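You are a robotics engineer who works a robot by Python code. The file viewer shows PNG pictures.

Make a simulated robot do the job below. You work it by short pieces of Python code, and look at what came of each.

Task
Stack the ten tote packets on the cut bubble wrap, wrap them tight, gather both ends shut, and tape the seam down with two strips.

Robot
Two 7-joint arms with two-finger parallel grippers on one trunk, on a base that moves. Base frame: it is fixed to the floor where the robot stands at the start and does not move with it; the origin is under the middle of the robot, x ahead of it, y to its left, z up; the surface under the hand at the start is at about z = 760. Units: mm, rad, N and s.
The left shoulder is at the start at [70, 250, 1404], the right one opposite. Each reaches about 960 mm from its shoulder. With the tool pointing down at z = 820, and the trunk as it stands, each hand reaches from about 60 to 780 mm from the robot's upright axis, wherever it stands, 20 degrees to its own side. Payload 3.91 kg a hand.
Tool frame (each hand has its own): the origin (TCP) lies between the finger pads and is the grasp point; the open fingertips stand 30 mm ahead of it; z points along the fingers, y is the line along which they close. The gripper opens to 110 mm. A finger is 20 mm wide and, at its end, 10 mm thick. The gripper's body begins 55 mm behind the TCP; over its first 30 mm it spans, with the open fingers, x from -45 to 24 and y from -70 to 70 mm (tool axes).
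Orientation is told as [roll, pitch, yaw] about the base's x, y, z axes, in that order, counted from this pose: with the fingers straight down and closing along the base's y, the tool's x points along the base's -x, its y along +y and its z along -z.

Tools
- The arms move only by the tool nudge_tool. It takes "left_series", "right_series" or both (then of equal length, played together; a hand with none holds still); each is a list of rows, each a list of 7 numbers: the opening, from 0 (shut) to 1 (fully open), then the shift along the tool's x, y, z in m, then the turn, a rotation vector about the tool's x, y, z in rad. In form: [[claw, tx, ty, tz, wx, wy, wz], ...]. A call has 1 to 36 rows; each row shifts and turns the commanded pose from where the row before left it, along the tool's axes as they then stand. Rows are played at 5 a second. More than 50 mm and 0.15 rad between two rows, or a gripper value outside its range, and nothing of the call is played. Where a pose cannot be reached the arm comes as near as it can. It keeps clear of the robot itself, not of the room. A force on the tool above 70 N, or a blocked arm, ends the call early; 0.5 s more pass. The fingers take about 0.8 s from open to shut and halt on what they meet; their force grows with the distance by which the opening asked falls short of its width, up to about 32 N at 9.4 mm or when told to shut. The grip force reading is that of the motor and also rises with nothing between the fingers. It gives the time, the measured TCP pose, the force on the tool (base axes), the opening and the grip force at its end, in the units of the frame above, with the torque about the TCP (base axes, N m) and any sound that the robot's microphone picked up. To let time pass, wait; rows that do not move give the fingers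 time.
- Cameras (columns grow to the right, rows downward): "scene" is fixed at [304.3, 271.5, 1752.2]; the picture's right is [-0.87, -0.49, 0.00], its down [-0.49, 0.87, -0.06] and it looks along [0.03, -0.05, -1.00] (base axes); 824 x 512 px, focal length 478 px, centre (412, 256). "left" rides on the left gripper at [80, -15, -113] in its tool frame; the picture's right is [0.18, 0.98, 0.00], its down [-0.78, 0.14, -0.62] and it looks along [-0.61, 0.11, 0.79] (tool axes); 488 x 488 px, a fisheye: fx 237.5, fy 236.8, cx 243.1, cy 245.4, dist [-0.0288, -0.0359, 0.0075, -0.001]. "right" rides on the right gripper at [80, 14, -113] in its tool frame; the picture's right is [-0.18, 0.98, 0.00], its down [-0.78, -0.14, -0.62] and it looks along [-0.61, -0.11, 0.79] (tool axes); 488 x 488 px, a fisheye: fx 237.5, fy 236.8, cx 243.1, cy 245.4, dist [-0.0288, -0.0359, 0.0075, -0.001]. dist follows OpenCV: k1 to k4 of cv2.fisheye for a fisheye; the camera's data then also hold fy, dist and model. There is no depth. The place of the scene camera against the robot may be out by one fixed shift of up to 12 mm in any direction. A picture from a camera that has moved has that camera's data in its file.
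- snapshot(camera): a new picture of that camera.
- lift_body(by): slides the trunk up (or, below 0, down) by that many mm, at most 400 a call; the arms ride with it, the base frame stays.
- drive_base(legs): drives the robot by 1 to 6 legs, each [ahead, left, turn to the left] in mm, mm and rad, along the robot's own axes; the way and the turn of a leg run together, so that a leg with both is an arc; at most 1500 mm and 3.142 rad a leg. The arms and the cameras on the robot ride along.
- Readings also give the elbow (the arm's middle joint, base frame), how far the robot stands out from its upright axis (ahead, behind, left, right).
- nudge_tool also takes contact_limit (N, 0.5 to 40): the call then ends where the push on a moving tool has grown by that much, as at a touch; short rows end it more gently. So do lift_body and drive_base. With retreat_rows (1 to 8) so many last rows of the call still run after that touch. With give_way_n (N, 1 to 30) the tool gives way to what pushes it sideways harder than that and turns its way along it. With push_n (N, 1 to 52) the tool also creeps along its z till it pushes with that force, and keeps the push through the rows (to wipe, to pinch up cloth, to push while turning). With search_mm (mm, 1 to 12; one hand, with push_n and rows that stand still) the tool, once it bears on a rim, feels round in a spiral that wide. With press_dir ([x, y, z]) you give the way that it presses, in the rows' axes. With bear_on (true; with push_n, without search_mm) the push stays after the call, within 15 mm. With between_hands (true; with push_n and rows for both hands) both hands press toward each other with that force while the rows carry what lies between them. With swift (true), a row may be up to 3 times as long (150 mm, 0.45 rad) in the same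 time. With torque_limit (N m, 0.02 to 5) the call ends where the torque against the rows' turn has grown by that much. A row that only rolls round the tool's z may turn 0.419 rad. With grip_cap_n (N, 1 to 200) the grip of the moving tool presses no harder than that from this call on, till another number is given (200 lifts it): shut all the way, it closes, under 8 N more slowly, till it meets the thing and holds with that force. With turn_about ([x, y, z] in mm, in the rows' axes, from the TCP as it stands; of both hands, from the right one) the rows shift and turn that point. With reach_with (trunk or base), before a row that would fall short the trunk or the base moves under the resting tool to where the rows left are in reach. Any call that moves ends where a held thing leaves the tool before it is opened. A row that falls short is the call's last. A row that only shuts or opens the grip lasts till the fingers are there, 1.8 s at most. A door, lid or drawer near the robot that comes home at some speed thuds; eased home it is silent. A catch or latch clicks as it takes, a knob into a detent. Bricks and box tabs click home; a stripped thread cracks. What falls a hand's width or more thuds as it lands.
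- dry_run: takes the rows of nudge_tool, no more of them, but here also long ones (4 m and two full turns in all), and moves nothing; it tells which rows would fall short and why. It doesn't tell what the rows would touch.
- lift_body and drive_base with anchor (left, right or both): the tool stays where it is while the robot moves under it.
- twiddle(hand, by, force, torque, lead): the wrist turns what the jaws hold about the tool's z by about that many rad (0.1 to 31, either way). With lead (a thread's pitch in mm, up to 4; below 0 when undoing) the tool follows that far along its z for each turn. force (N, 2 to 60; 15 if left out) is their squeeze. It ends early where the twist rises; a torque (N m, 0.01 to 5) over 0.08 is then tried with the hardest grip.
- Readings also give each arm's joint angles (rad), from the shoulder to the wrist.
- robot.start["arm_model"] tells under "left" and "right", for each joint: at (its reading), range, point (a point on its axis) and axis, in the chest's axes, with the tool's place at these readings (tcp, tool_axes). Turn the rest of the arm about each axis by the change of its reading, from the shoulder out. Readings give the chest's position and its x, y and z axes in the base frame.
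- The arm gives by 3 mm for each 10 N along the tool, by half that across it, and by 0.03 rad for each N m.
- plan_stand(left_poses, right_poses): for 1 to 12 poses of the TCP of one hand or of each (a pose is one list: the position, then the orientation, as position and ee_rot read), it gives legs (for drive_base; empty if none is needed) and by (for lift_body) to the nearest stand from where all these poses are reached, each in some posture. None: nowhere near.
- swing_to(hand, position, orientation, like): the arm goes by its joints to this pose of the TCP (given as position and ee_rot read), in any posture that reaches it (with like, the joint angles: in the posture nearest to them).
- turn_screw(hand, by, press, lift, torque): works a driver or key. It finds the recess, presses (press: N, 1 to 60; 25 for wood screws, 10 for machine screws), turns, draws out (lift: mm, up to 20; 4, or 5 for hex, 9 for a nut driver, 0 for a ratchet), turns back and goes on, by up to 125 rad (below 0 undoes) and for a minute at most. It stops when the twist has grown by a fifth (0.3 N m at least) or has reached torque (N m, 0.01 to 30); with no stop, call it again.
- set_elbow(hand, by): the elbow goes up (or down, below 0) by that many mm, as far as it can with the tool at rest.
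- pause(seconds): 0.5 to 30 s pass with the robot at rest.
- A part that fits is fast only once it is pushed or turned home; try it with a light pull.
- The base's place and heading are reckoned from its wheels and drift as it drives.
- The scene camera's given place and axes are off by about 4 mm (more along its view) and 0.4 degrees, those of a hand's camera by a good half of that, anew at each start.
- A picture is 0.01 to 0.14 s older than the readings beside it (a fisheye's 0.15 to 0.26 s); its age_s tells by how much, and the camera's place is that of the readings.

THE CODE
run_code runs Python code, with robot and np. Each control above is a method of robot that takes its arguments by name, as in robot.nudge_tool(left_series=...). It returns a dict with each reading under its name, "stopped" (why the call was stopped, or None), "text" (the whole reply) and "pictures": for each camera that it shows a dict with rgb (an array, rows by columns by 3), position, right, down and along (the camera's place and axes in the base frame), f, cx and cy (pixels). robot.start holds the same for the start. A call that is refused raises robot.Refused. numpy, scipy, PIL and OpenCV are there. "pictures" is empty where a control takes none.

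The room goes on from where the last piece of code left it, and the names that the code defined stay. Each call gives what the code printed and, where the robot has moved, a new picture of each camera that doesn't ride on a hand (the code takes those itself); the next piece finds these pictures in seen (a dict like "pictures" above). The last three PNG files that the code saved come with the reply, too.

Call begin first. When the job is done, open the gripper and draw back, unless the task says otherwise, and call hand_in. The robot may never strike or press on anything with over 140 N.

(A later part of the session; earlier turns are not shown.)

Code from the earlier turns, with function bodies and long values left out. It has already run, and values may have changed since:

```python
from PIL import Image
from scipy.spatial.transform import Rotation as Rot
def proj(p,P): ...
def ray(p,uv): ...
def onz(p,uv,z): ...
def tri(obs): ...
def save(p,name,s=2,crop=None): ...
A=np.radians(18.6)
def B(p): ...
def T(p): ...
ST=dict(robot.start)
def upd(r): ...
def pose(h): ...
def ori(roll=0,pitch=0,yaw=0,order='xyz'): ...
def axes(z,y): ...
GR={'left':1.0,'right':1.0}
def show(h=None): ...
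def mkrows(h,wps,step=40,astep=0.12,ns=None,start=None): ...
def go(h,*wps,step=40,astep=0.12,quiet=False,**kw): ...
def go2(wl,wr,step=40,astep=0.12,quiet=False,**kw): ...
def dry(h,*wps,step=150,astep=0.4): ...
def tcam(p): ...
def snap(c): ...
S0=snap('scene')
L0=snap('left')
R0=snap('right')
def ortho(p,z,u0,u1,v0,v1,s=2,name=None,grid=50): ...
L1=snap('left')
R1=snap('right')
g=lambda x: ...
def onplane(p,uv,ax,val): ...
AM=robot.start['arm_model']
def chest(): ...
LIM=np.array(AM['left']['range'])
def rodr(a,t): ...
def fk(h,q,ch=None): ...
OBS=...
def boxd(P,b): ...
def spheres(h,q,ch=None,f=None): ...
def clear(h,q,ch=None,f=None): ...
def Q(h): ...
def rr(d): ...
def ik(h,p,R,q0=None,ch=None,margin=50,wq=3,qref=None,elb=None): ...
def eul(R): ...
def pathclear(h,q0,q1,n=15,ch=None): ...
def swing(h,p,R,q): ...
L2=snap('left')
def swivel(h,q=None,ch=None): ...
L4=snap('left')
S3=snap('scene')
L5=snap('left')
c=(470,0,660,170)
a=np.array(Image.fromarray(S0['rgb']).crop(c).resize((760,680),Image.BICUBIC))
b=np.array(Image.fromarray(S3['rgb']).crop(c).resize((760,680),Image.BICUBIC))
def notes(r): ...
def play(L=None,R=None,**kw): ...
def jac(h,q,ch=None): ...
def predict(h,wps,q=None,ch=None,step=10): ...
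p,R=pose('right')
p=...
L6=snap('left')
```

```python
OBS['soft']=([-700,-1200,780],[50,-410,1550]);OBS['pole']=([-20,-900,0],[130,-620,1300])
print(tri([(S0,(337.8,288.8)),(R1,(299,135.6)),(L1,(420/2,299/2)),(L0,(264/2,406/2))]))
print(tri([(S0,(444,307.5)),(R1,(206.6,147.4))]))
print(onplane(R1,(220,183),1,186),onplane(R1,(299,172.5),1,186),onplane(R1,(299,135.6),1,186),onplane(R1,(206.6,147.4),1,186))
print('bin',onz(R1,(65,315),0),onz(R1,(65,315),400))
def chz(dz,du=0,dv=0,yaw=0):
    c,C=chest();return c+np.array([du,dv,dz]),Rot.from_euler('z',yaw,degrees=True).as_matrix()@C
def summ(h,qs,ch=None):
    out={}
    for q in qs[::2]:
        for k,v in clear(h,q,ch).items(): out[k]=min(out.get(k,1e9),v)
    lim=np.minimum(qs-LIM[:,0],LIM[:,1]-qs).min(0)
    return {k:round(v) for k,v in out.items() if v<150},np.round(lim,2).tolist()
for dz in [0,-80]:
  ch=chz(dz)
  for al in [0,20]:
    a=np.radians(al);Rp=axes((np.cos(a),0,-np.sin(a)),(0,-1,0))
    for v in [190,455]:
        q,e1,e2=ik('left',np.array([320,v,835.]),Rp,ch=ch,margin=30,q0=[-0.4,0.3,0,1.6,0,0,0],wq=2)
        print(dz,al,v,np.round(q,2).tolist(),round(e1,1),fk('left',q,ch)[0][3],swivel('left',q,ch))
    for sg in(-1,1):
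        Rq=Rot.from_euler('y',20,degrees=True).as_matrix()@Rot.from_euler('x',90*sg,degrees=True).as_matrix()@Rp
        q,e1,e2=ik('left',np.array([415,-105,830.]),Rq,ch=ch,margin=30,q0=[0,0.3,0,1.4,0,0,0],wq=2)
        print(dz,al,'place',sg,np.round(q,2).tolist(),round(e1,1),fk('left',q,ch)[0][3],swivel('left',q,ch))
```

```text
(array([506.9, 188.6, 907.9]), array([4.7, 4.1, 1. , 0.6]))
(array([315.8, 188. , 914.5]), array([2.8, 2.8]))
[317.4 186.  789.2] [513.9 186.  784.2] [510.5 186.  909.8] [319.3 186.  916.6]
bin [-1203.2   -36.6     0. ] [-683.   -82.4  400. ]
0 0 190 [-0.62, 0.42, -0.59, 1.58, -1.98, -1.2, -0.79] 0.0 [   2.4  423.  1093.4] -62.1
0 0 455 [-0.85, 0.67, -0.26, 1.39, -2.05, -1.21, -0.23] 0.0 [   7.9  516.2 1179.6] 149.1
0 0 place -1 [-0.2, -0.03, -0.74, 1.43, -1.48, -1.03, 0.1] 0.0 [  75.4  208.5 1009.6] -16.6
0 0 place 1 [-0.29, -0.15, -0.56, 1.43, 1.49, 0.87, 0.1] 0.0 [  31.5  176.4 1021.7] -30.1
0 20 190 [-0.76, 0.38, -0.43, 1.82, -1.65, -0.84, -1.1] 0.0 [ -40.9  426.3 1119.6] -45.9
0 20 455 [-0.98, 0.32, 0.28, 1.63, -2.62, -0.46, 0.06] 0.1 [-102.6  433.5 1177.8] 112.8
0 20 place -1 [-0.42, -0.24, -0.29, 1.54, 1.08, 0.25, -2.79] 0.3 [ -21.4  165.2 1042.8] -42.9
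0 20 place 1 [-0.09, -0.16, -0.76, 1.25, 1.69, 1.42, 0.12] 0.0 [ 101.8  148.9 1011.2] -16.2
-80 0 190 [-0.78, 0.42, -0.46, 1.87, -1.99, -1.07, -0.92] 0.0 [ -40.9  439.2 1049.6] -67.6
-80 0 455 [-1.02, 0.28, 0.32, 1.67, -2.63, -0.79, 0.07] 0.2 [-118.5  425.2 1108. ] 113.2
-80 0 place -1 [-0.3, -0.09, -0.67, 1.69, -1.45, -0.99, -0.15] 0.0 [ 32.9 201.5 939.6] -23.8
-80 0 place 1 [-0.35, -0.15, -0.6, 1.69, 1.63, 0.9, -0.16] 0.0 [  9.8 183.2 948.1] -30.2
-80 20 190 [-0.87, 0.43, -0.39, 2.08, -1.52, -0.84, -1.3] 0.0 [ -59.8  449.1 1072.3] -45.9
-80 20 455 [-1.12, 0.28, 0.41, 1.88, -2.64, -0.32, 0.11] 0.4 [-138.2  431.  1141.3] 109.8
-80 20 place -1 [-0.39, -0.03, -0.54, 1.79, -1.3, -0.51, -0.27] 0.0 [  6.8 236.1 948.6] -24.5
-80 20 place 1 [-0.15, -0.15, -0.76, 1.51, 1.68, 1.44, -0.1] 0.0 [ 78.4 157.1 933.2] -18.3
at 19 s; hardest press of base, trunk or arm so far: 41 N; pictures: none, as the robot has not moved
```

```python
def minclear(h,qs,skip=()):
    ch=chest();out={}
    for q in qs[::2].tolist()+[qs[-1]]:
        S,r=spheres(h,np.array(q),ch)
        for k,b in OBS.items():
            if k in skip: continue
            d=boxd(S,b)-r
            if k in('table','rack'): d=d[:17]
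            out[k]=min(out.get(k,1e9),d.min())
    return out
def rows2wps(start,rows):
    p,R=start;w=[]
    for r in rows:
        p=p+R@np.array(r[1:4])*1000;R=R@Rot.from_rotvec(r[4:7]).as_matrix();w.append((p,R))
    return w
MARG=25
def guard(h,rows,marg=None):
    marg=MARG if marg is None else marg
    w=rows2wps(pose(h),rows);qs=predict(h,w,step=20);c=minclear(h,qs);c0=minclear(h,qs[:1])
    bad={k:round(v) for k,v in c.items() if v<marg and v<c0[k]-2}
    lim=np.minimum(qs-LIM[:,0],LIM[:,1]-qs)
    if (lim.min(0)<np.minimum(0.03,lim[0]-0.01)).any(): bad['lim']=np.round(lim.min(0),2).tolist()
    return bad,qs
class Unsafe(Exception): pass
def splay(L=None,R=None,chunk=6,marg=None,force=False,**kw):
    n=len(L) if L else len(R)
    for i in range(0,n,chunk):
        for h,rows in(('left',L),('right',R)):
            if rows and not force:
                bad,qs=guard(h,rows[i:] if i==0 else rows[i:i+chunk+2],marg)
                if bad: raise Unsafe(f'{h} at row {i}/{n}: {bad}')
        r=play(L[i:i+chunk] if L else None,R[i:i+chunk] if R else None,**kw)
        if any('leant' in e for e in r['extra']): raise Unsafe('leant')
        if r['stopped']: break
    return r
def go(h,*wps,step=40,astep=0.12,quiet=False,**kw):
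    rows,_=mkrows(h,wps,step,astep)
    r=splay(L=rows,**kw) if h=='left' else splay(R=rows,**kw)
    if not quiet: show(h)
    return r
def go2(wl,wr,step=40,astep=0.12,quiet=False,**kw):
    _,a=mkrows('left',wl,step,astep);_,b=mkrows('right',wr,step,astep)
    ns=[max(x,y) for x,y in zip(a,b)]
    r=splay(mkrows('left',wl,ns=ns)[0],mkrows('right',wr,ns=ns)[0],**kw)
    if not quiet: show()
    return r
def show(h=None):
    for h in ([h] if h else ['left','right']):
        p,R=pose(h)
        print(h,'p',p,'z',np.round(R[:,2],2).tolist(),'y',np.round(R[:,1],2).tolist(),'F',T(ST[h+'_force']),'w',ST[h+'_width'],'gf',ST[h+'_grip_force'],'elb',T(ST[h+'_elbow']),'sw',swivel(h),'q',np.round(ST[h+'_joint angles'],2).tolist(),{k:round(v) for k,v in minclear(h,Q(h)[None]).items() if v<80})
def sim(h,*wps,q=None):
    qs=predict(h,wps,q=q,step=20);c=minclear(h,qs);lim=np.minimum(qs-LIM[:,0],LIM[:,1]-qs).min(0)
    print(h,{k:round(v) for k,v in c.items() if v<120},'lim',np.round(lim,2).tolist(),'q',np.round(qs[-1],2).tolist(),'elb',fk(h,qs[-1])[0][3],swivel(h,qs[-1]));return qs[-1]
zt=np.array([-0.55,-0.8,0.2]);Rt=axes(zt,np.cross(zt,[0,0,1.]))
sim('left',((340,30,1080),Rt))
sim('left',((370,30,1060),axes((-0.4,-0.9,0.15),np.cross((-0.4,-0.9,0.15),[0,0,1.]))))
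```

```text
left {'post1': 103, 'rack': 76} lim [0.92, 0.81, 2.42, 0.22, 0.71, 0.43, 0.95] q [-0.23, 0.41, -0.14, 1.93, 2.14, -1.57, 1.62] elb [ 133.7  383.7 1041.6] 33.5
left {'post1': 103, 'rack': 65} lim [0.9, 0.79, 2.48, 0.22, 0.71, 0.54, 0.95] q [-0.26, 0.39, -0.08, 1.9, 2.07, -1.47, 1.58] elb [ 121.5  379.9 1040.4] 33.2
at 19 s; hardest press of base, trunk or arm so far: 41 N; pictures: none, as the robot has not moved
```

```python
go('left',((340,30,1080),Rt))
L7=snap('left');save(g(L7['rgb']),'a.png',2);save(g(L7['rgb']),'b.png',5,(150,50,350,250))
```

```text
left p [ 339.3   31.4 1079.7] z [-0.56, -0.81, 0.2] y [-0.82, 0.57, -0.0] F [ 0.4 -0.3 -0.7] w 110.1 gf 0.0 elb [ 134.2  386.4 1040.8] sw 33.6 q [-0.24, 0.41, -0.14, 1.94, 2.13, -1.57, 1.63] {'rack': 78}
at 20 s; hardest press of base, trunk or arm so far: 41 N; pictures: scene, a.png, b.png
```

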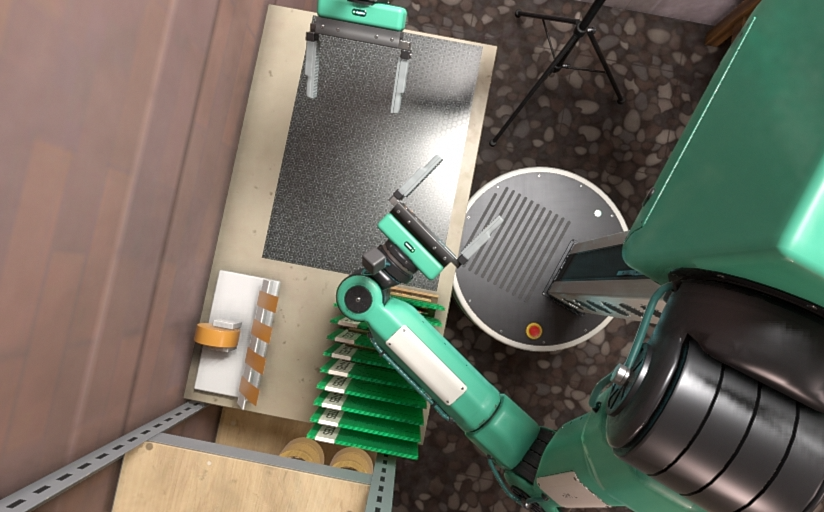

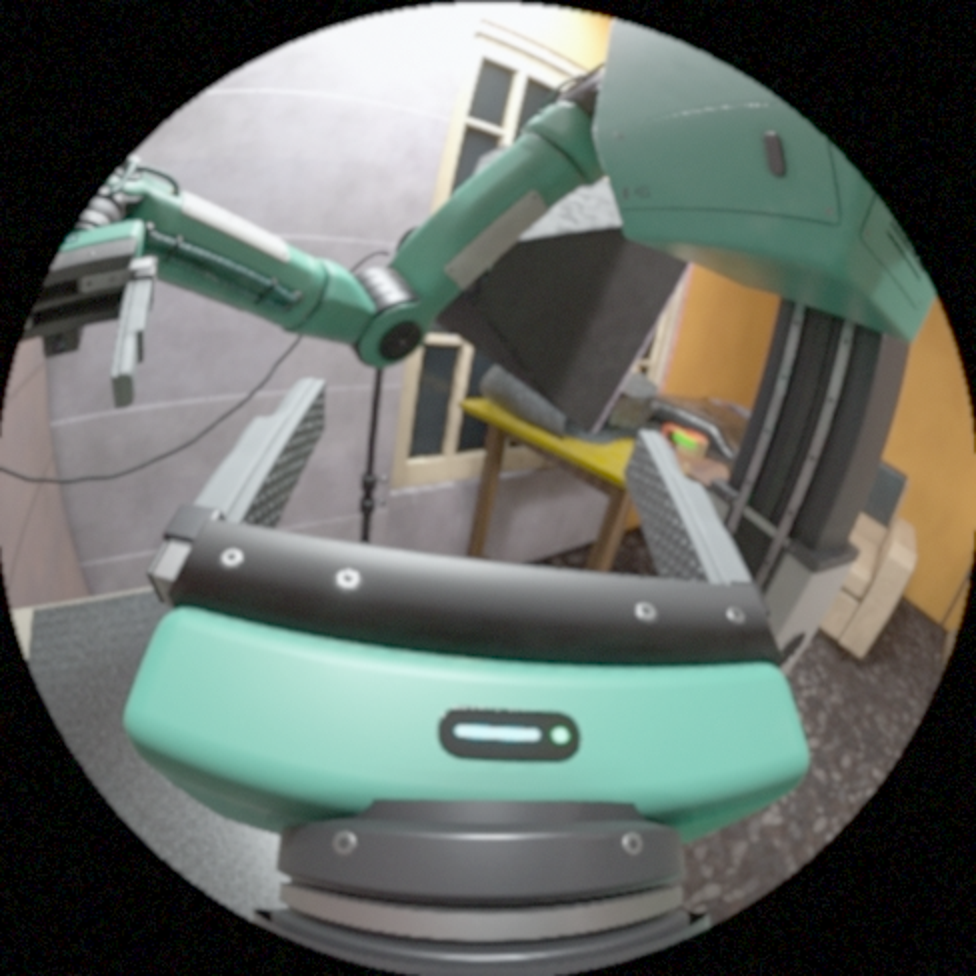

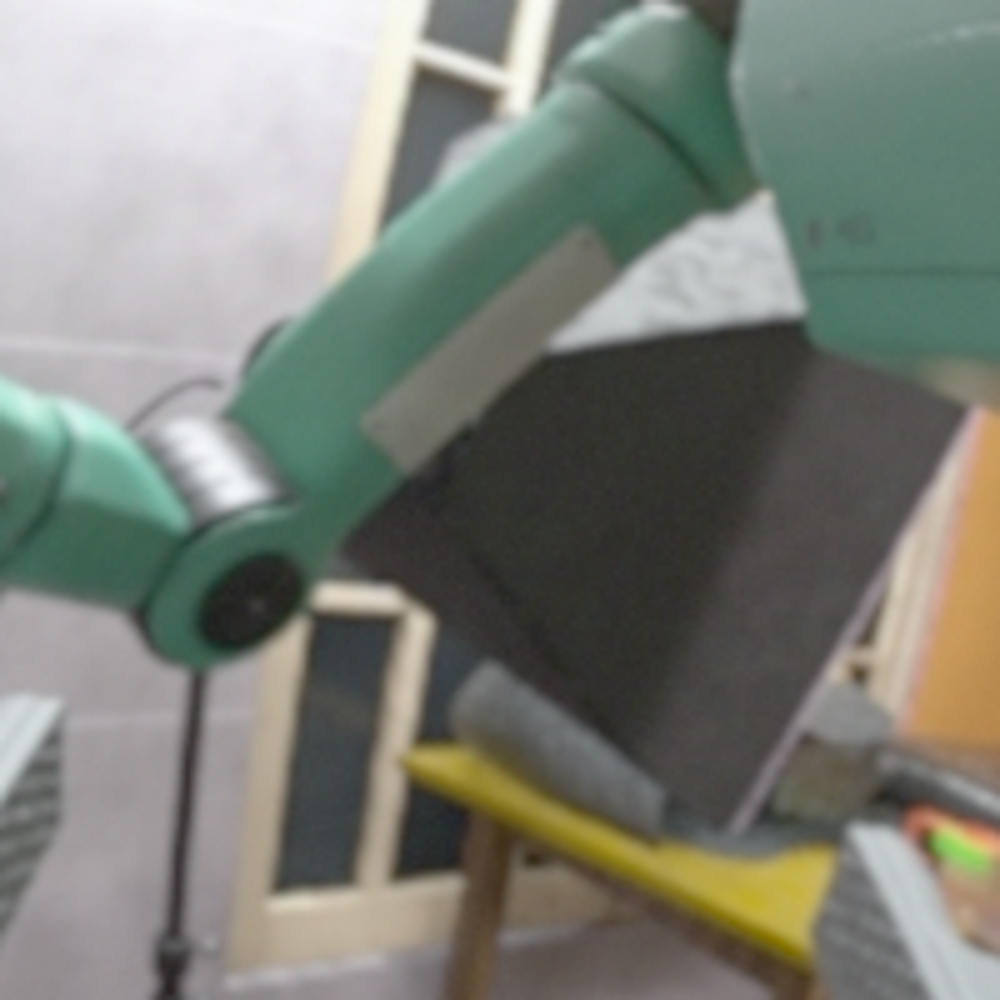

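```python
f6=lambda x,y:(190+x/5,70+y/5); f7=lambda x,y:(150+x/5,50+y/5)
def line2(pa,a1,a2,pb,b1,b2):
    n=np.cross(ray(pb,b1),ray(pb,b2));out=[]
    for a in(a1,a2):
        d=ray(pa,a);t=((pb['position']-pa['position'])@n)/(d@n);out.append(pa['position']+t*d)
    return np.array(out)
print(L6['position'],L7['position'])
print('fold',line2(L7,f7(630,780),f7(815,335),L6,f6(610,825),f6(700,625)))
print('rim',line2(L7,f7(735,830),f7(980,410),L6,f6(745,790),f6(808,700)))
print('ridge',line2(L7,f7(560,355),f7(805,320),L6,f6(625,447),f6(700,443)))
print('lower edge',line2(L7,f7(340,555),f7(630,780),L6,f6(430,620),f6(610,825)))
print('yellow',tri([(L7,f7(403,755)),(L6,f6(402,722))]))
print('polecollar',tri([(L7,f7(175,945)),(L6,f6(160,930))]))
```

```text
[ 435.7  144.4 1304.4] [ 423.3  128.4 1137.4]
fold [[ 148.2 -121.4 1040.5]
 [8816.9 6732.1 -536.6]]
rim [[-321.2 -423.7  877.4]
 [-865.8 -612.1 1333.2]]
ridge [[ -77.6 -462.  1206.7]
 [-169.7 -348.2 1265.1]]
lower edge [[ -277.5 -1001.4   987.8]
 [ -316.7  -543.7   876.7]]
yellow (array([-396.7, -979.2,  752.8]), array([2., 2.]))
polecollar (array([  53.8, -634.2,  723.8]), array([1.5, 1.5]))
at 20 s; hardest press of base, trunk or arm so far: 41 N; pictures: none, as the robot has not moved
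```

```python
OBS['soft']=([-700,-1200,780],[50,-400,1550]);OBS['soft2']=([-700,-1200,780],[-80,-330,1550])
print('crate',onz(R1,(170,132),0),onz(R1,(163,110),250),'cab',onz(R1,(163,142),0),onz(R1,(50,185),0))
def base():
    x,y,hd=ST['robot x, y, heading'];p=T([x,y,0]);return p,hd-A
def moved(dp,dyaw,t=1):
    c,C=chest();b,_=base();Rz=Rot.from_euler('z',dyaw*t).as_matrix()
    return Rz@(c-b)+b+np.array([dp[0],dp[1],0])*t,Rz@C
def drivecheck(dp,dyaw,ql=None,qr=None):
    for h,q in(('left',ql),('right',qr)):
        q=Q(h) if q is None else q;out={}
        for t in np.linspace(0,1,15):
            for k,v in clear(h,q,moved(dp,dyaw,t)).items(): out[k]=min(out.get(k,1e9),v)
        f=fk(h,q,moved(dp,dyaw))
        print(h,{k:round(v) for k,v in out.items() if v<150},'tcp',f[2],'elb',f[0][3],'wr',f[0][5])
print(base())
drivecheck((0,0),-base()[1])
drivecheck((0,40),-base()[1])
```

```text
crate [-302.5 1551.8    0. ] [-277.6 1579.1  250. ] cab [-355.  1429.1    0. ] [-2116.8  1539.3     0. ]
(array([-2.7, -3.2,  0. ]), np.float64(-0.3216312408709453))
left {'post1': 101, 'board': 123, 'rack': 78} tcp [ 308.1  136.3 1082.4] elb [   1.6  408.1 1042.3] wr [ 360.3  315.  1044.5]
right {'soft': 8, 'soft2': 18} tcp [ 512.6   60.6 1101.8] elb [ 288.6 -311.3 1074.9] wr [ 564.7  -96.  1196.1]
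left {'post1': 62, 'board': 90, 'rack': 78} tcp [ 308.1  176.3 1082.4] elb [   1.6  448.1 1042.3] wr [ 360.3  355.  1044.5]
right {'soft': 8, 'soft2': 18} tcp [ 512.6  100.6 1101.8] elb [ 288.6 -271.3 1074.9] wr [ 564.7  -56.  1196.1]
at 20 s; hardest press of base, trunk or arm so far: 41 N; pictures: none, as the robot has not moved
```

```python
PRE=dict(S0=S0,L0=L0,L1=L1,R0=R0,R1=R1)
r=notes(upd(robot.drive_base(legs=[[0,0,float(-base()[1])]])));show();print(base())
```

```text
left p [ 312.6  136.6 1081.6] z [-0.27, -0.94, 0.2] y [-0.96, 0.28, 0.0] F [ 0.  -0.9 -0.2] w 110.1 gf 0.1 elb [   2.2  407.8 1042. ] sw 33.6 q [-0.24, 0.41, -0.14, 1.95, 2.13, -1.57, 1.63] {'rack': 77}
right p [ 516.1   61.5 1099. ] z [-0.28, 0.82, -0.5] y [0.95, 0.32, 0.0] F [-0.4 -0.2 -0.3] w 110.0 gf 0.0 elb [ 289.2 -312.8 1074.5] sw 27.8 q [0.55, 0.18, -0.63, 1.62, -1.7, 1.47, -1.06] {'soft': 73}
(array([-0.4, -0.2,  0. ]), np.float64(0.004368759129054711))
at 22 s; hardest press of base, trunk or arm so far: 41 N; pictures: scene
```

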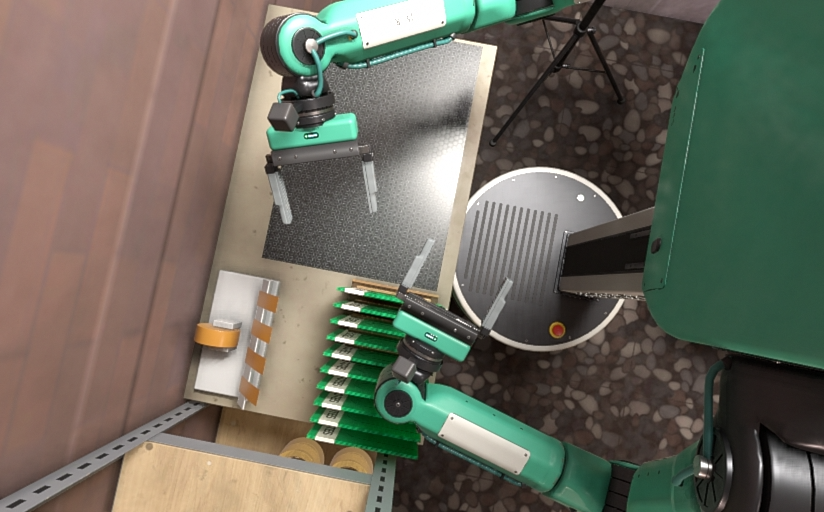

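```python
R2=snap('right');save(R2,'a.png',2)
Rf=axes((1,0,0),(0,-1,0))
qr=sim('right',((600,-60,1080),axes((0.8,0.4,-0.4),(0.45,-0.9,0))))
qr=sim('right',((600,-120,1080),axes((0.9,0.1,-0.4),(0.1,-0.9,0))))
p,R=pose('left')
ql=sim('left',((230,190,1060),R))
ql2=sim('left',((300,330,1000),axes((0.5,0,-0.86),(0,-1,0))))
drivecheck((-150,330),0,ql,qr)
```

```text
right {'soft': 60, 'soft2': 91} lim [1.24, 0.38, 1.93, 0.55, -0.08, 0.54, 1.94] q [0.08, -0.03, -0.29, 1.96, -2.94, 0.91, -0.19] elb [ 121.3 -234.3 1004.9] -0.1
right {'soft': 51, 'soft2': 91} lim [1.15, 0.21, 1.93, 0.48, -0.45, 0.54, 1.94] q [-0.0, -0.2, -0.17, 2.01, -3.32, 0.88, -0.04] elb [  88.4 -169.3 1009.9] -13.3
left {'post1': 75, 'board': 89, 'rack': 60} lim [0.67, 0.82, 2.42, 0.52, 0.67, 0.35, 1.37] q [-0.48, 0.49, -0.02, 1.99, 2.19, -1.66, 1.48] elb [ -77.4  438.2 1080.3] 49.2
left {'post1': 71, 'board': 108, 'rack': 77} lim [0.36, 0.61, 2.3, 0.02, 0.73, 0.44, -0.18] q [-0.66, 0.21, 0.22, 2.49, 0.29, -1.32, 3.18] elb [-156.9  337.6 1082.8] 32.3
left {'post1': 54, 'board': 70, 'rack': 60} tcp [  80.  520. 1060.] elb [-227.4  768.2 1080.3] wr [ 131.7  698.7 1021.4]
right {'soft': 73, 'soft2': 91} tcp [ 450.  210. 1080.] elb [ -61.6  160.7 1009.9] wr [ 277.2  190.9 1156.7]
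at 22 s; hardest press of base, trunk or arm so far: 41 N; pictures: a.png
```

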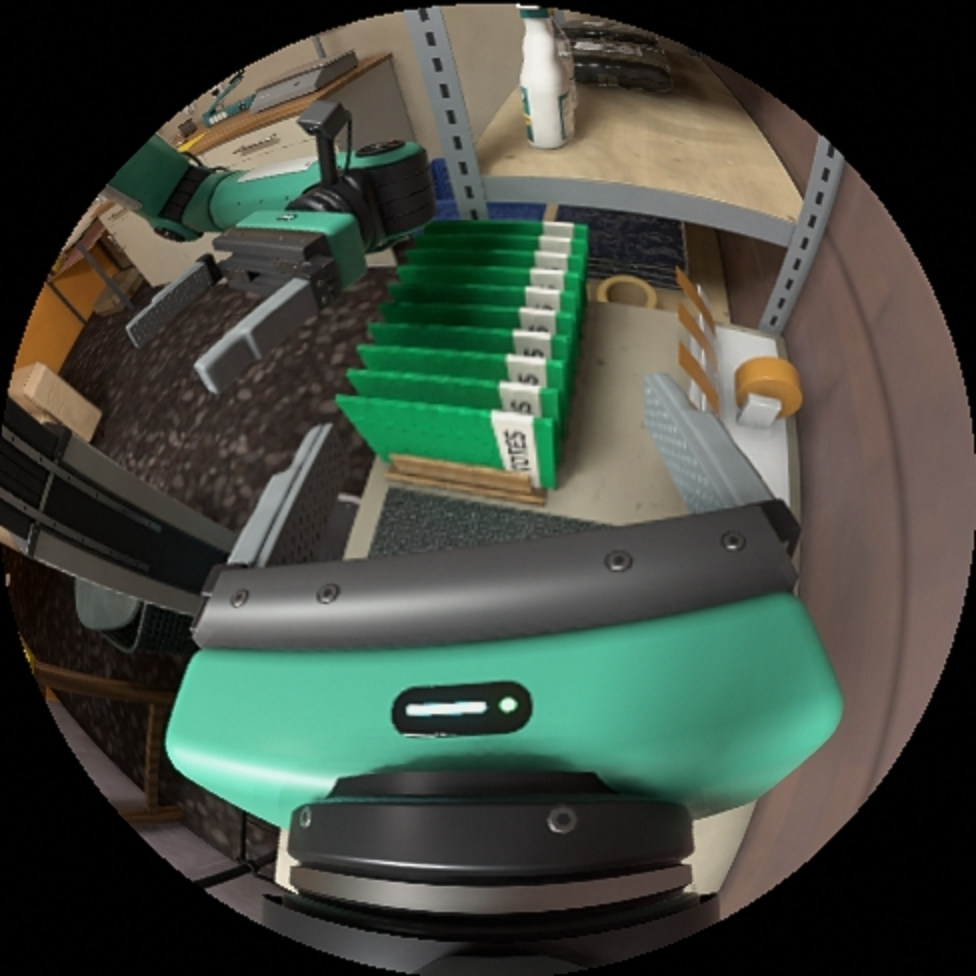

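```python
def Rax(ax,deg): return Rot.from_euler(ax,deg,degrees=True).as_matrix()
def simc(h,wps,q,ch):
    out=[]
    for w in wps:
        qs=predict(h,[w],q=q,ch=ch,step=20);q=qs[-1];c={}
        for x in qs[::2]:
            S,r=spheres(h,x,ch)
            for k,b in OBS.items():
                d=boxd(S,b)-r
                c[k]=min(c.get(k,1e9),d[:17].min() if k in('table','rack') else d.min())
        print('  ',np.round(w[0]),np.round(q,2).tolist(),'elb',np.round(fk(h,q,ch)[0][3]),swivel(h,q,ch),{k:round(v) for k,v in c.items() if v<70},round(float(np.minimum(qs-LIM[:,0],LIM[:,1]-qs).min()),2))
    return q
for (du,dv,dz) in [(-200,330,-50),(-200,280,-100)]:
    ch=chz(dz,du,dv);print(du,dv,dz)
    q,e1,e2=ik('right',np.array([250,190,900.]),Rf,ch=ch,q0=[-0.2,0.3,-0.3,1.5,-0.5,0.6,0],wq=2)
    for sg in(1,-1):
      Rq=Rax('y',17)@Rax('x',90*sg)@Rf
      simc('right',[((320,190,835),Rf),((320,190,900),Rf),((400,-100,900),Rq),((410,-100,830),Rq),((350,-100,900),Rq),((250,455,835),Rf),((320,455,835),Rf),((320,455,900),Rf),((250,190,900),Rf)],q,ch)
```

```text
-200 330 -50
   [320 190 835] [-0.1, 0.25, -0.63, 1.51, -1.81, -0.68, -1.09] elb [-155.  -10.  962.] 17.0 {} 0.66
   [320 190 900] [-0.17, 0.23, -0.53, 1.72, -1.65, -0.57, -1.35] elb [-181.   -1.  962.] 11.4 {} 0.63
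   [ 400 -100  900] [-0.09, 0.66, -0.21, 1.63, -0.34, -0.24, -0.56] elb [-139. -162. 1032.] 55.3 {} 0.63
   [ 410 -100  830] [-0.04, 0.5, -0.15, 1.4, -0.45, -0.06, -0.6] elb [-125. -109.  998.] 45.5 {} 0.88
   [ 350 -100  900] [-0.24, 0.65, -0.12, 1.74, -0.38, -0.23, -0.55] elb [-189. -160. 1035.] 56.7 {'table': 62} 0.77
   [250 455 835] [-0.16, -0.3, -0.68, 1.16, -2.25, -0.84, -1.11] elb [-178.  208.  975.] -31.1 {} 0.11
   [320 455 835] [-0.01, -0.33, -0.61, 1.03, -2.21, -0.8, -1.09] elb [-119.  220.  977.] -24.1 {} 0.07
   [320 455 900] [-0.11, -0.37, -0.57, 1.27, -2.17, -0.66, -1.28] elb [-155.  233.  983.] -30.3 {} 0.03
   [250 190 900] [-0.41, 0.09, -0.37, 1.83, -2.02, -0.42, -1.17] elb [-275.   52.  979.] -9.5 {} 0.03
   [320 190 835] [-0.1, 0.25, -0.63, 1.51, -1.81, -0.68, -1.09] elb [-155.  -10.  962.] 17.0 {} 0.66
   [320 190 900] [-0.17, 0.23, -0.53, 1.72, -1.65, -0.57, -1.35] elb [-181.   -1.  962.] 11.4 {} 0.63
   [ 400 -100  900] [0.12, 0.95, -0.69, 1.63, -0.86, -0.46, -2.83] elb [ -87. -239. 1113.] 81.9 {'soft2': 24} 0.17
   [ 410 -100  830] [0.1, 0.77, -0.61, 1.4, -1.21, -0.34, -2.62] elb [ -86. -191. 1059.] 72.7 {'soft2': 21} 0.17
   [ 350 -100  900] [-0.05, 1.0, -0.61, 1.74, -0.94, -0.5, -2.77] elb [-126. -250. 1124.] 85.9 {'table': 62, 'soft2': 10} 0.23
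   [250 455 835] [-0.01, -0.16, -0.97, 1.16, -1.85, -1.03, -1.23] elb [-124.  159.  959.] -8.8 {'soft2': 10} 0.23
   [320 455 835] [0.12, -0.2, -0.92, 1.03, -1.81, -0.98, -1.19] elb [-73. 174. 967.] -2.0 {} 0.2
   [320 455 900] [0.06, -0.19, -0.88, 1.27, -1.74, -0.9, -1.42] elb [-97. 169. 963.] -6.1 {} 0.2
   [250 190 900] [-0.23, 0.38, -0.71, 1.83, -1.62, -0.78, -1.33] elb [-203.  -58.  982.] 16.5 {} 0.22
-200 280 -100
   [320 190 835] [-0.1, 0.19, -0.66, 1.63, -1.66, -0.68, -1.34] elb [-157.  -34.  907.] 8.7 {} 0.59
   [320 190 900] [-0.15, 0.16, -0.6, 1.82, -1.47, -0.62, -1.63] elb [-173.  -23.  907.] 4.5 {} 0.56
   [ 400 -100  900] [-0.09, 0.57, -0.15, 1.81, -0.11, -0.41, -0.89] elb [-143. -183.  962.] 44.7 {} 0.56
   [ 410 -100  830] [-0.07, 0.46, -0.15, 1.6, -0.19, -0.24, -0.9] elb [-135. -146.  942.] 39.5 {} 0.71
   [ 350 -100  900] [-0.24, 0.56, -0.08, 1.92, -0.14, -0.4, -0.88] elb [-193. -182.  967.] 46.2 {'table': 62} 0.6
   [250 455 835] [-0.17, -0.38, -0.73, 1.19, -2.18, -0.84, -1.26] elb [-177.  189.  937.] -32.6 {} 0.02
   [320 455 835] [-0.01, -0.41, -0.65, 1.07, -2.15, -0.8, -1.24] elb [-119.  201.  940.] -26.4 {} -0.01
   [320 455 900] [-0.1, -0.46, -0.62, 1.28, -2.11, -0.68, -1.44] elb [-150.  218.  949.] -32.5 {} -0.06
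   [250 190 900] [-0.45, -0.07, -0.39, 1.93, -1.9, -0.34, -1.45] elb [-286.   63.  934.] -24.4 {} -0.06
   [320 190 835] [-0.1, 0.19, -0.66, 1.63, -1.66, -0.68, -1.34] elb [-157.  -34.  907.] 8.7 {} 0.59
   [320 190 900] [-0.15, 0.16, -0.6, 1.82, -1.47, -0.62, -1.63] elb [-173.  -23.  907.] 4.5 {} 0.56
   [ 400 -100  900] [0.21, 1.0, -0.8, 1.81, -0.63, -0.62, -3.02] elb [ -69. -299. 1080.] 81.1 {'soft': 35, 'soft2': -34} -0.02
   [ 410 -100  830] [0.18, 0.86, -0.77, 1.6, -0.85, -0.52, -2.9] elb [ -69. -263. 1035.] 75.9 {'soft': 31, 'soft2': -37} -0.02
   [ 350 -100  900] [0.07, 1.06, -0.75, 1.92, -0.71, -0.67, -2.95] elb [-101. -313. 1095.] 85.7 {'table': 62, 'soft': 17, 'soft2': -53} 0.05
   [250 455 835] [0.04, -0.22, -1.06, 1.19, -1.74, -1.09, -1.38] elb [-108.  135.  916.] -6.3 {'soft': 17, 'soft2': -53} 0.05
   [320 455 835] [0.16, -0.26, -0.99, 1.07, -1.69, -1.03, -1.34] elb [-59. 150. 927.] -0.3 {} 0.14
   [320 455 900] [0.12, -0.26, -0.96, 1.28, -1.63, -0.98, -1.56] elb [-75. 147. 923.] -3.7 {} 0.14
   [250 190 900] [-0.18, 0.33, -0.81, 1.93, -1.48, -0.85, -1.56] elb [-184.  -88.  922.] 10.5 {} 0.14
at 22 s; hardest press of base, trunk or arm so far: 41 N; pictures: none, as the robot has not moved
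```

```python
Rd=ori()
Rpl=Rax('x',-65)@Rd
for dz in [0,60,100]:
    ch=chz(dz);print(dz)
    q,e1,e2=ik('left',np.array([412,190,990.]),Rd,ch=ch,q0=[-0.3,0.4,0,1.9,0.4,-1.6,0.3],wq=2)
    simc('left',[((412,190,990),Rd),((412,190,930),Rd),((412,190,990),Rd),((480,30,980),Rd),((507,-50,900),Rpl),((507,-50,830),Rpl),((507,-20,900),Rpl),((480,30,980),Rd),((412,366,990),Rd),((412,366,930),Rd),((412,366,1080),Rd),((412,190,990),Rd)],q,ch)
```

```text
0
   [412 190 990] [0.44, 0.71, -0.9, 2.12, 0.8, -1.76, 1.04] elb [ 214.  498. 1124.] 56.3 {'post1': 50} 0.25
   [412 190 930] [0.39, 0.69, -0.95, 2.01, 0.71, -1.63, 0.99] elb [ 199.  493. 1112.] 57.0 {'post1': 50} 0.25
   [412 190 990] [0.44, 0.71, -0.9, 2.12, 0.8, -1.76, 1.04] elb [ 214.  498. 1124.] 56.3 {'post1': 50} 0.25
   [480  30 980] [0.62, 0.29, -1.03, 1.76, 0.69, -1.82, 1.09] elb [ 303.  346. 1092.] 43.6 {'post1': 33} 0.18
   [507 -50 900] [0.29, 0.2, -0.66, 1.37, 1.44, -1.01, 0.19] elb [ 197.  319. 1029.] 26.7 {'post1': 69, 'rack': 24} 0.18
   [507 -50 830] [0.29, 0.14, -0.64, 1.13, 1.51, -0.99, -0.04] elb [ 199.  292. 1026.] 24.2 {'rack': -12} 0.54
   [507 -20 900] [0.28, 0.25, -0.64, 1.39, 1.48, -1.04, 0.16] elb [ 191.  338. 1031.] 29.4 {'rack': -28} 0.54
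   [480  30 980] [0.63, 0.29, -1.04, 1.76, 0.71, -1.81, 1.11] elb [ 306.  349. 1096.] 44.7 {'post1': 63, 'rack': 17} 0.19
   [412 366 990] [0.31, 1.14, -0.74, 2.08, 1.02, -1.45, 0.77] elb [ 136.  607. 1236.] 81.4 {'post1': 0, 'board2': 55} 0.19
   [412 366 930] [0.26, 1.07, -0.79, 1.97, 0.93, -1.36, 0.73] elb [ 134.  594. 1210.] 81.5 {'post1': -11, 'board': 52, 'board2': 47} 0.44
   [ 412  366 1080] [0.41, 1.22, -0.66, 2.2, 1.18, -1.59, 0.81] elb [ 142.  620. 1271.] 79.8 {'post1': -14, 'board': 52, 'board2': 0} 0.31
   [412 190 990] [0.47, 0.72, -0.93, 2.12, 0.81, -1.74, 1.05] elb [ 218.  502. 1130.] 57.8 {'post1': -15, 'board2': -10} 0.26
60
   [412 190 990] [0.21, 0.56, -0.7, 2.01, 0.57, -1.76, 0.82] elb [ 155.  451. 1127.] 43.1 {} 0.25
   [412 190 930] [0.17, 0.54, -0.74, 1.87, 0.51, -1.62, 0.78] elb [ 142.  444. 1120.] 43.5 {} 0.25
   [412 190 990] [0.21, 0.56, -0.7, 2.01, 0.57, -1.76, 0.82] elb [ 154.  451. 1127.] 43.1 {} 0.25
   [480  30 980] [0.42, 0.18, -0.86, 1.66, 0.45, -1.79, 0.89] elb [ 243.  308. 1107.] 29.7 {} 0.2
   [507 -50 900] [0.23, 0.06, -0.47, 1.17, 1.34, -1.11, -0.03] elb [ 178.  263. 1077.] 13.0 {'rack': 29} 0.22
   [507 -50 830] [0.29, -0.01, -0.44, 0.86, 1.42, -1.08, -0.28] elb [ 201.  238. 1085.] 10.5 {'rack': -3} 0.39
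   [507 -20 900] [0.22, 0.1, -0.45, 1.2, 1.38, -1.14, -0.04] elb [ 174.  282. 1077.] 15.9 {'rack': -15} 0.39
   [480  30 980] [0.44, 0.19, -0.88, 1.66, 0.46, -1.78, 0.9] elb [ 247.  311. 1109.] 31.0 {'rack': 17} 0.22
   [412 366 990] [0.06, 0.92, -0.48, 1.97, 0.83, -1.51, 0.6] elb [ 100.  563. 1215.] 68.3 {'post1': 19} 0.22
   [412 366 930] [0.04, 0.86, -0.53, 1.84, 0.75, -1.41, 0.56] elb [  97.  546. 1194.] 67.8 {'post1': 8, 'board': 64, 'board2': 62} 0.5
   [ 412  366 1080] [0.12, 1.0, -0.39, 2.12, 0.97, -1.67, 0.67] elb [ 112.  583. 1245.] 67.9 {'post1': 3, 'board': 52, 'board2': 18} 0.34
   [412 190 990] [0.24, 0.59, -0.74, 2.01, 0.6, -1.74, 0.85] elb [ 162.  460. 1134.] 45.5 {'post1': 1, 'board2': 8} 0.27
100
   [412 190 990] [0.05, 0.38, -0.51, 1.92, 0.37, -1.76, 0.6] elb [ 105.  391. 1129.] 28.7 {} 0.25
   [412 190 930] [0.03, 0.37, -0.54, 1.78, 0.33, -1.61, 0.57] elb [  97.  384. 1126.] 28.9 {} 0.25
   [412 190 990] [0.05, 0.38, -0.51, 1.92, 0.37, -1.76, 0.6] elb [ 105.  391. 1129.] 28.7 {} 0.25
   [480  30 980] [0.28, 0.06, -0.68, 1.57, 0.23, -1.75, 0.69] elb [ 194.  261. 1122.] 15.8 {} 0.23
   [507 -50 900] [0.23, -0.07, -0.27, 1.01, 1.21, -1.19, -0.2] elb [ 176.  217. 1118.] -0.3 {'rack': 29} 0.25
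   [507 -50 830] [0.35, -0.12, -0.22, 0.6, 1.3, -1.12, -0.49] elb [ 224.  200. 1137.] -2.7 {'rack': -2} 0.29
   [507 -20 900] [0.21, -0.03, -0.25, 1.04, 1.24, -1.22, -0.2] elb [ 172.  235. 1116.] 2.7 {'rack': -8} 0.29
   [480  30 980] [0.29, 0.07, -0.7, 1.57, 0.25, -1.75, 0.71] elb [ 198.  266. 1124.] 17.1 {'rack': 17} 0.26
   [412 366 990] [-0.07, 0.68, -0.26, 1.89, 0.63, -1.59, 0.4] elb [  66.  498. 1188.] 52.1 {'post1': 44} 0.25
   [412 366 930] [-0.07, 0.63, -0.31, 1.74, 0.58, -1.47, 0.35] elb [  64.  481. 1176.] 51.8 {'post1': 30, 'board': 64} 0.41
   [ 412  366 1080] [-0.03, 0.74, -0.18, 2.06, 0.74, -1.79, 0.46] elb [  80.  517. 1204.] 51.4 {'post1': 26, 'board': 52, 'board2': 42} 0.22
   [412 190 990] [0.07, 0.42, -0.55, 1.92, 0.4, -1.74, 0.64] elb [ 112.  403. 1135.] 31.6 {'post1': 25, 'board2': 33} 0.22
at 22 s; hardest press of base, trunk or arm so far: 41 N; pictures: none, as the robot has not moved
```

```python
r=notes(upd(robot.lift_body(by=85)));show()
Robs=axes((0,0.75,-0.66),(1,0,0))
sim('right',((520,-290,1000),Robs))
sim('left',((400,160,1100),axes((0,-0.6,-0.8),(-0.6,0.6,-0.45))),((440,190,1000),Rd))
```

```text
left p [ 314.1  136.7 1165.7] z [-0.27, -0.94, 0.2] y [-0.96, 0.28, 0.0] F [-0.1 -0.1  0.2] w 110.1 gf 0.0 elb [   2.7  407.8 1123.4] sw 33.4 q [-0.24, 0.41, -0.14, 1.95, 2.13, -1.57, 1.63] {}
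right p [ 515.9   62.4 1183. ] z [-0.28, 0.82, -0.5] y [0.95, 0.32, 0.0] F [0.  0.6 0. ] w 110.0 gf 0.1 elb [ 292.5 -313.2 1157.2] sw 27.8 q [0.55, 0.18, -0.63, 1.62, -1.7, 1.47, -1.06] {'soft': 72}
right {'soft': -4, 'pole': 65, 'soft2': 91} lim [1.37, 0.58, 1.93, 0.84, 1.16, 0.54, 1.48] q [0.21, 0.65, -0.33, 1.44, -1.61, 1.37, -1.52] elb [ 156.8 -487.6 1174.5] 51.3
left {'post1': 70, 'board2': 104} lim [0.92, 0.81, 1.72, 0.37, 0.73, 0.35, 1.37] q [0.34, 0.61, -0.84, 1.91, 0.66, -1.65, 0.88] elb [ 194.4  467.2 1174.9] 51.2
at 24 s; hardest press of base, trunk or arm so far: 41 N; pictures: scene
```

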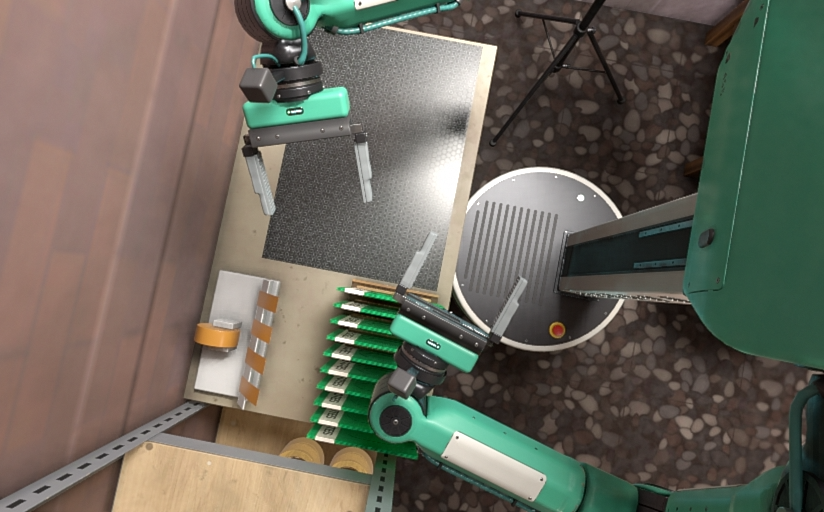

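```python
def nullstep(h,q,target,ch=None):
    ch=ch if ch is not None else chest();q=np.array(q,float);_,p,R=jac(h,q,ch);out=[q.copy()]
    for it in range(300):
        s=swivel(h,q,ch)
        if abs(s-target)<0.4:break
        J,t,Rt=jac(h,q,ch);n=np.linalg.svd(J)[2][-1]
        if abs(swivel(h,q+0.03*n,ch)-target)>abs(swivel(h,q-0.03*n,ch)-target): n=-n
        q=q+0.012*n
        J,t,Rt=jac(h,q,ch);e=np.r_[(p-t)/1000,Rot.from_matrix(R@Rt.T).as_rotvec()]
        q=q+J.T@np.linalg.solve(J@J.T+1e-6*np.eye(6),e);out.append(q.copy())
    return np.array(out)
def setsw(h,target,do=True):
    qs=nullstep(h,Q(h),target);c=minclear(h,qs);c0=minclear(h,qs[:1])
    dz=fk(h,qs[-1])[0][3][2]-fk(h,qs[0])[0][3][2]
    bad={k:round(v) for k,v in c.items() if v<MARG and v<c0[k]-2}
    if bad: raise Unsafe(str(bad))
    if do and abs(dz)>2:
        try: notes(upd(robot.set_elbow(hand=h,by=float(dz))))
        except robot.Refused as e: print('refused',e)
    print(h,'swivel',swivel(h),'dz',round(dz,1));return qs[-1]
q=setsw('right',15,do=False)
sim('right',((590,-270,1010),Robs),q=q)
q=setsw('left',15,do=False)
sim('left',((400,160,1100),axes((0,-0.6,-0.8),(-0.6,0.6,-0.45))),((440,190,1000),Rd),q=q)
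```

```text
right swivel 27.8 dz -20.2
right {'soft': 41, 'soft2': 91} lim [1.51, 0.45, 2.1, 0.89, 1.01, 0.37, 1.45] q [0.37, 0.43, -0.19, 1.25, -1.82, 1.55, -1.55] elb [ 219.8 -416.  1153.3] 32.7
left swivel 33.4 dz -25.4
left {'post1': 97} lim [0.9, 0.56, 1.87, 0.37, 0.88, 0.17, 1.24] q [0.24, 0.53, -0.7, 1.91, 0.57, -1.73, 0.77] elb [ 169.4  440.  1149. ] 42.7
at 24 s; hardest press of base, trunk or arm so far: 41 N; pictures: none, as the robot has not moved
```

```python
setsw('right',15);go('right',((590,-270,1010),Robs),chunk=4)
setsw('left',15);go('left',((400,160,1100),axes((0,-0.6,-0.8),(-0.6,0.6,-0.45))),((440,190,1000),Rd,40),chunk=4)
L8=snap('left');R3=snap('right');save(L8,'a.png');save(R3,'b.png')
```

```text
right swivel 17.3 dz -20.2
right p [ 587.3 -268.6 1009.5] z [-0.0, 0.75, -0.66] y [1.0, 0.0, -0.0] F [ 0.2 -0.5  0.6] w 110.0 gf 0.0 elb [ 215.3 -421.3 1156.9] sw 35.2 q [0.36, 0.46, -0.23, 1.27, -1.78, 1.52, -1.54] {'soft': 37}
left swivel 19.2 dz -25.9
left p [ 439.8  192.2 1000.6] z [-0.0, -0.0, -1.0] y [-0.0, 1.0, -0.0] F [ 0.  -1.2  0.1] w 40.0 gf 0.1 elb [ 185.3  460.2 1167.3] sw 48.6 q [0.3, 0.59, -0.79, 1.92, 0.63, -1.68, 0.85] {'post1': 80}
at 37 s; hardest press of base, trunk or arm so far: 41 N; pictures: scene, a.png, b.png
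```

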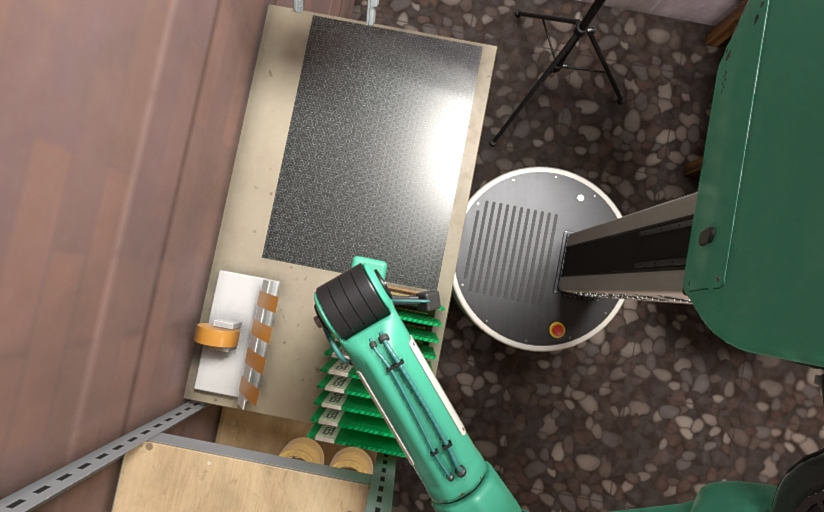

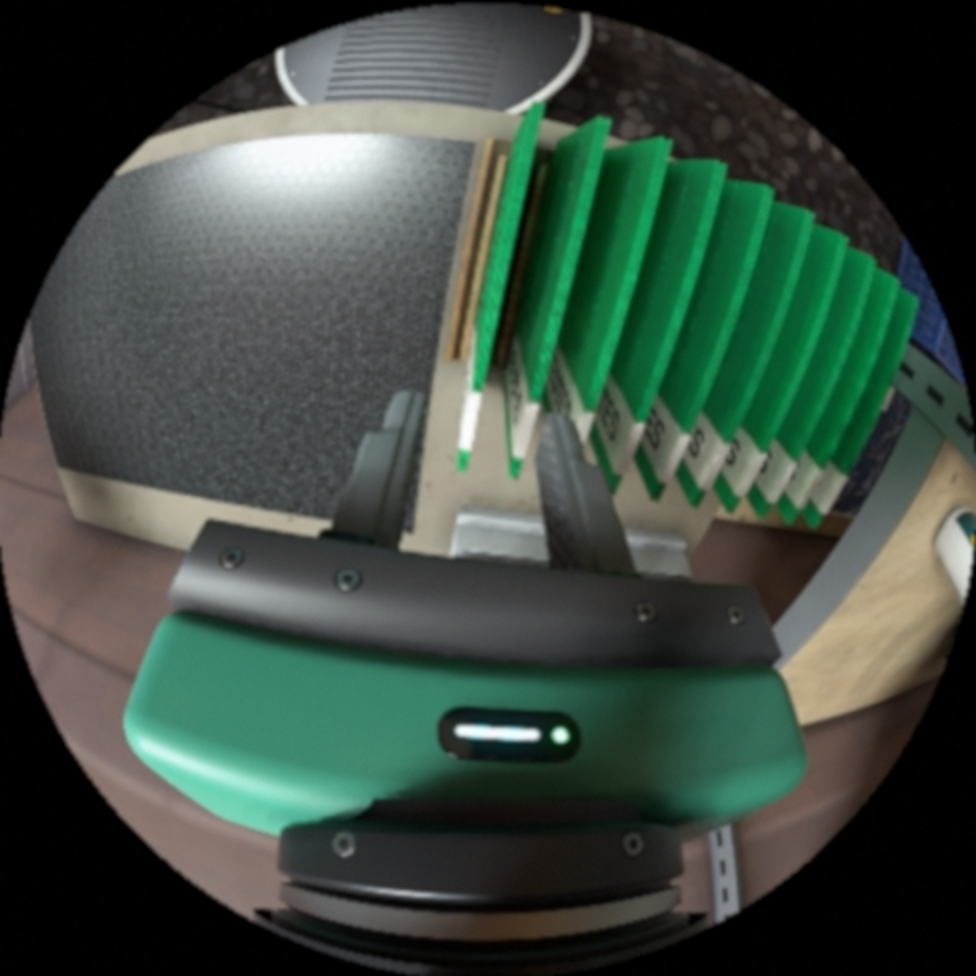

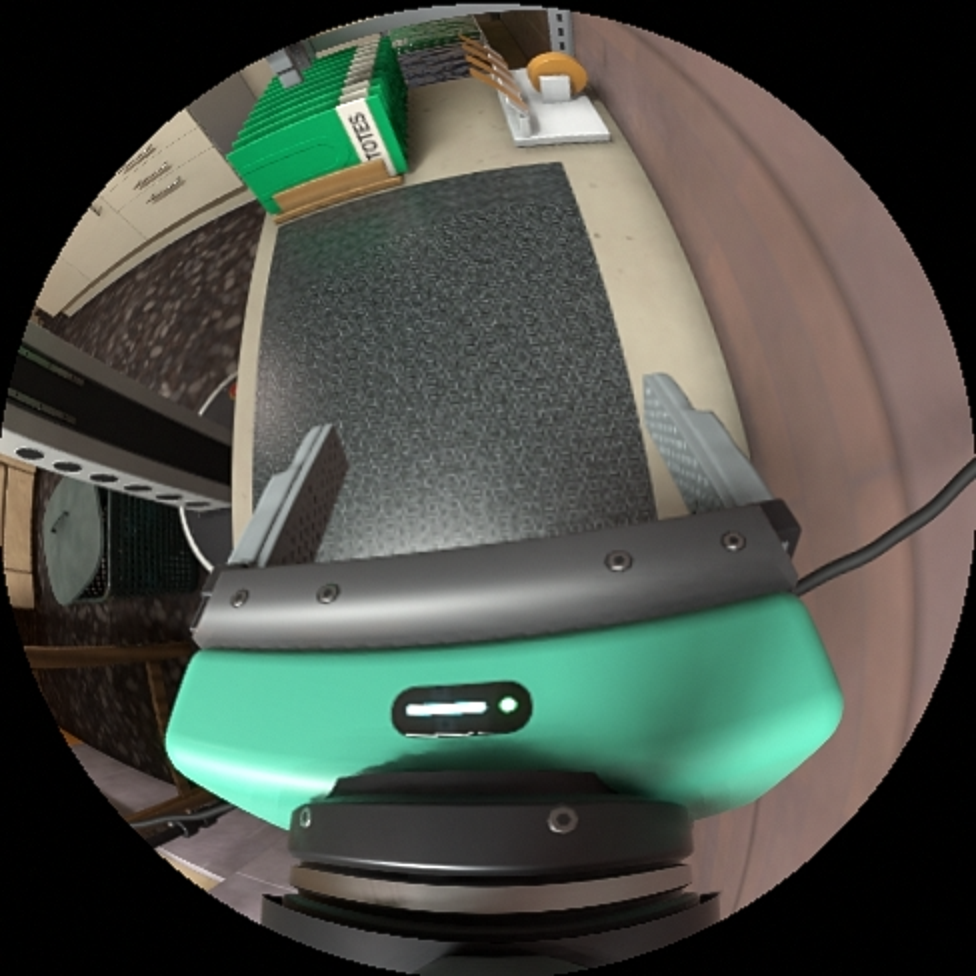

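```python
def curve_tri(pa,ptsa,pb,ptsb):
    ptsb=np.array(ptsb,float);bb=np.concatenate([np.linspace(ptsb[i],ptsb[i+1],30) for i in range(len(ptsb)-1)])
    for a in ptsa:
        best=min((tri([(pa,a),(pb,b)]) for b in bb),key=lambda x:x[1][0] if (x[0]-pa['position'])@ray(pa,a)>0 else 1e9)
        print(a,best)
cR0=np.array([(8,390),(55,385),(110,402),(165,412),(220,445),(272,472),(335,530),(365,556)])/2
cL7=np.array([(2,468),(40,479),(90,478),(150,462),(210,428),(260,385),(300,338)])/2
curve_tri(L7,cL7,R0,cR0)
cR3=np.array([(800,588),(850,562),(900,538),(940,505),(975,470)])/2
curve_tri(R3,cR3,L7,cL7)
print('socket',onplane(L2,(6.5,194),0,812))
ortho(L8,910,290,560,150,490,3,'a.png',grid=20);
ortho(R3,762,280,800,-200,250,2,'b.png');
```

```text
[  1. 234.] (array([ 630.8, -335.5,  958.2]), array([27.5, 27.5]))
[ 20.  239.5] (array([ 608.4, -353.7,  936.4]), array([0.1, 0.1]))
[ 45. 239.] (array([ 543.5, -378.1,  916.1]), array([0.6, 0.6]))
[ 75. 231.] (array([ 463.3, -417.5,  906.2]), array([0.4, 0.4]))
[105. 214.] (array([ 378.7, -450.5,  926.6]), array([0., 0.]))
[130.  192.5] (array([ 306.5, -472.5,  970.5]), array([0.3, 0.3]))
[150. 169.] (array([ 264.2, -465.4, 1030.8]), array([7.2, 7.2]))
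[400. 294.] (array([ 676.9, -327.3,  976.8]), array([22.4, 22.4]))
[425. 281.] (array([ 681.7, -321.4,  987.9]), array([33.5, 33.5]))
[450. 269.] (array([ 682.9, -315.2, 1001.8]), array([44.2, 44.2]))
[470.  252.5] (array([ 678.3, -305.5, 1016.9]), array([52.9, 52.9]))
[487.5 235. ] (array([ 670.7, -296.2, 1031.5]), array([60.2, 60.2]))
socket [ 812.  -358.5 1154.5]
at 37 s; hardest press of base, trunk or arm so far: 41 N; pictures: a.png, b.png
```

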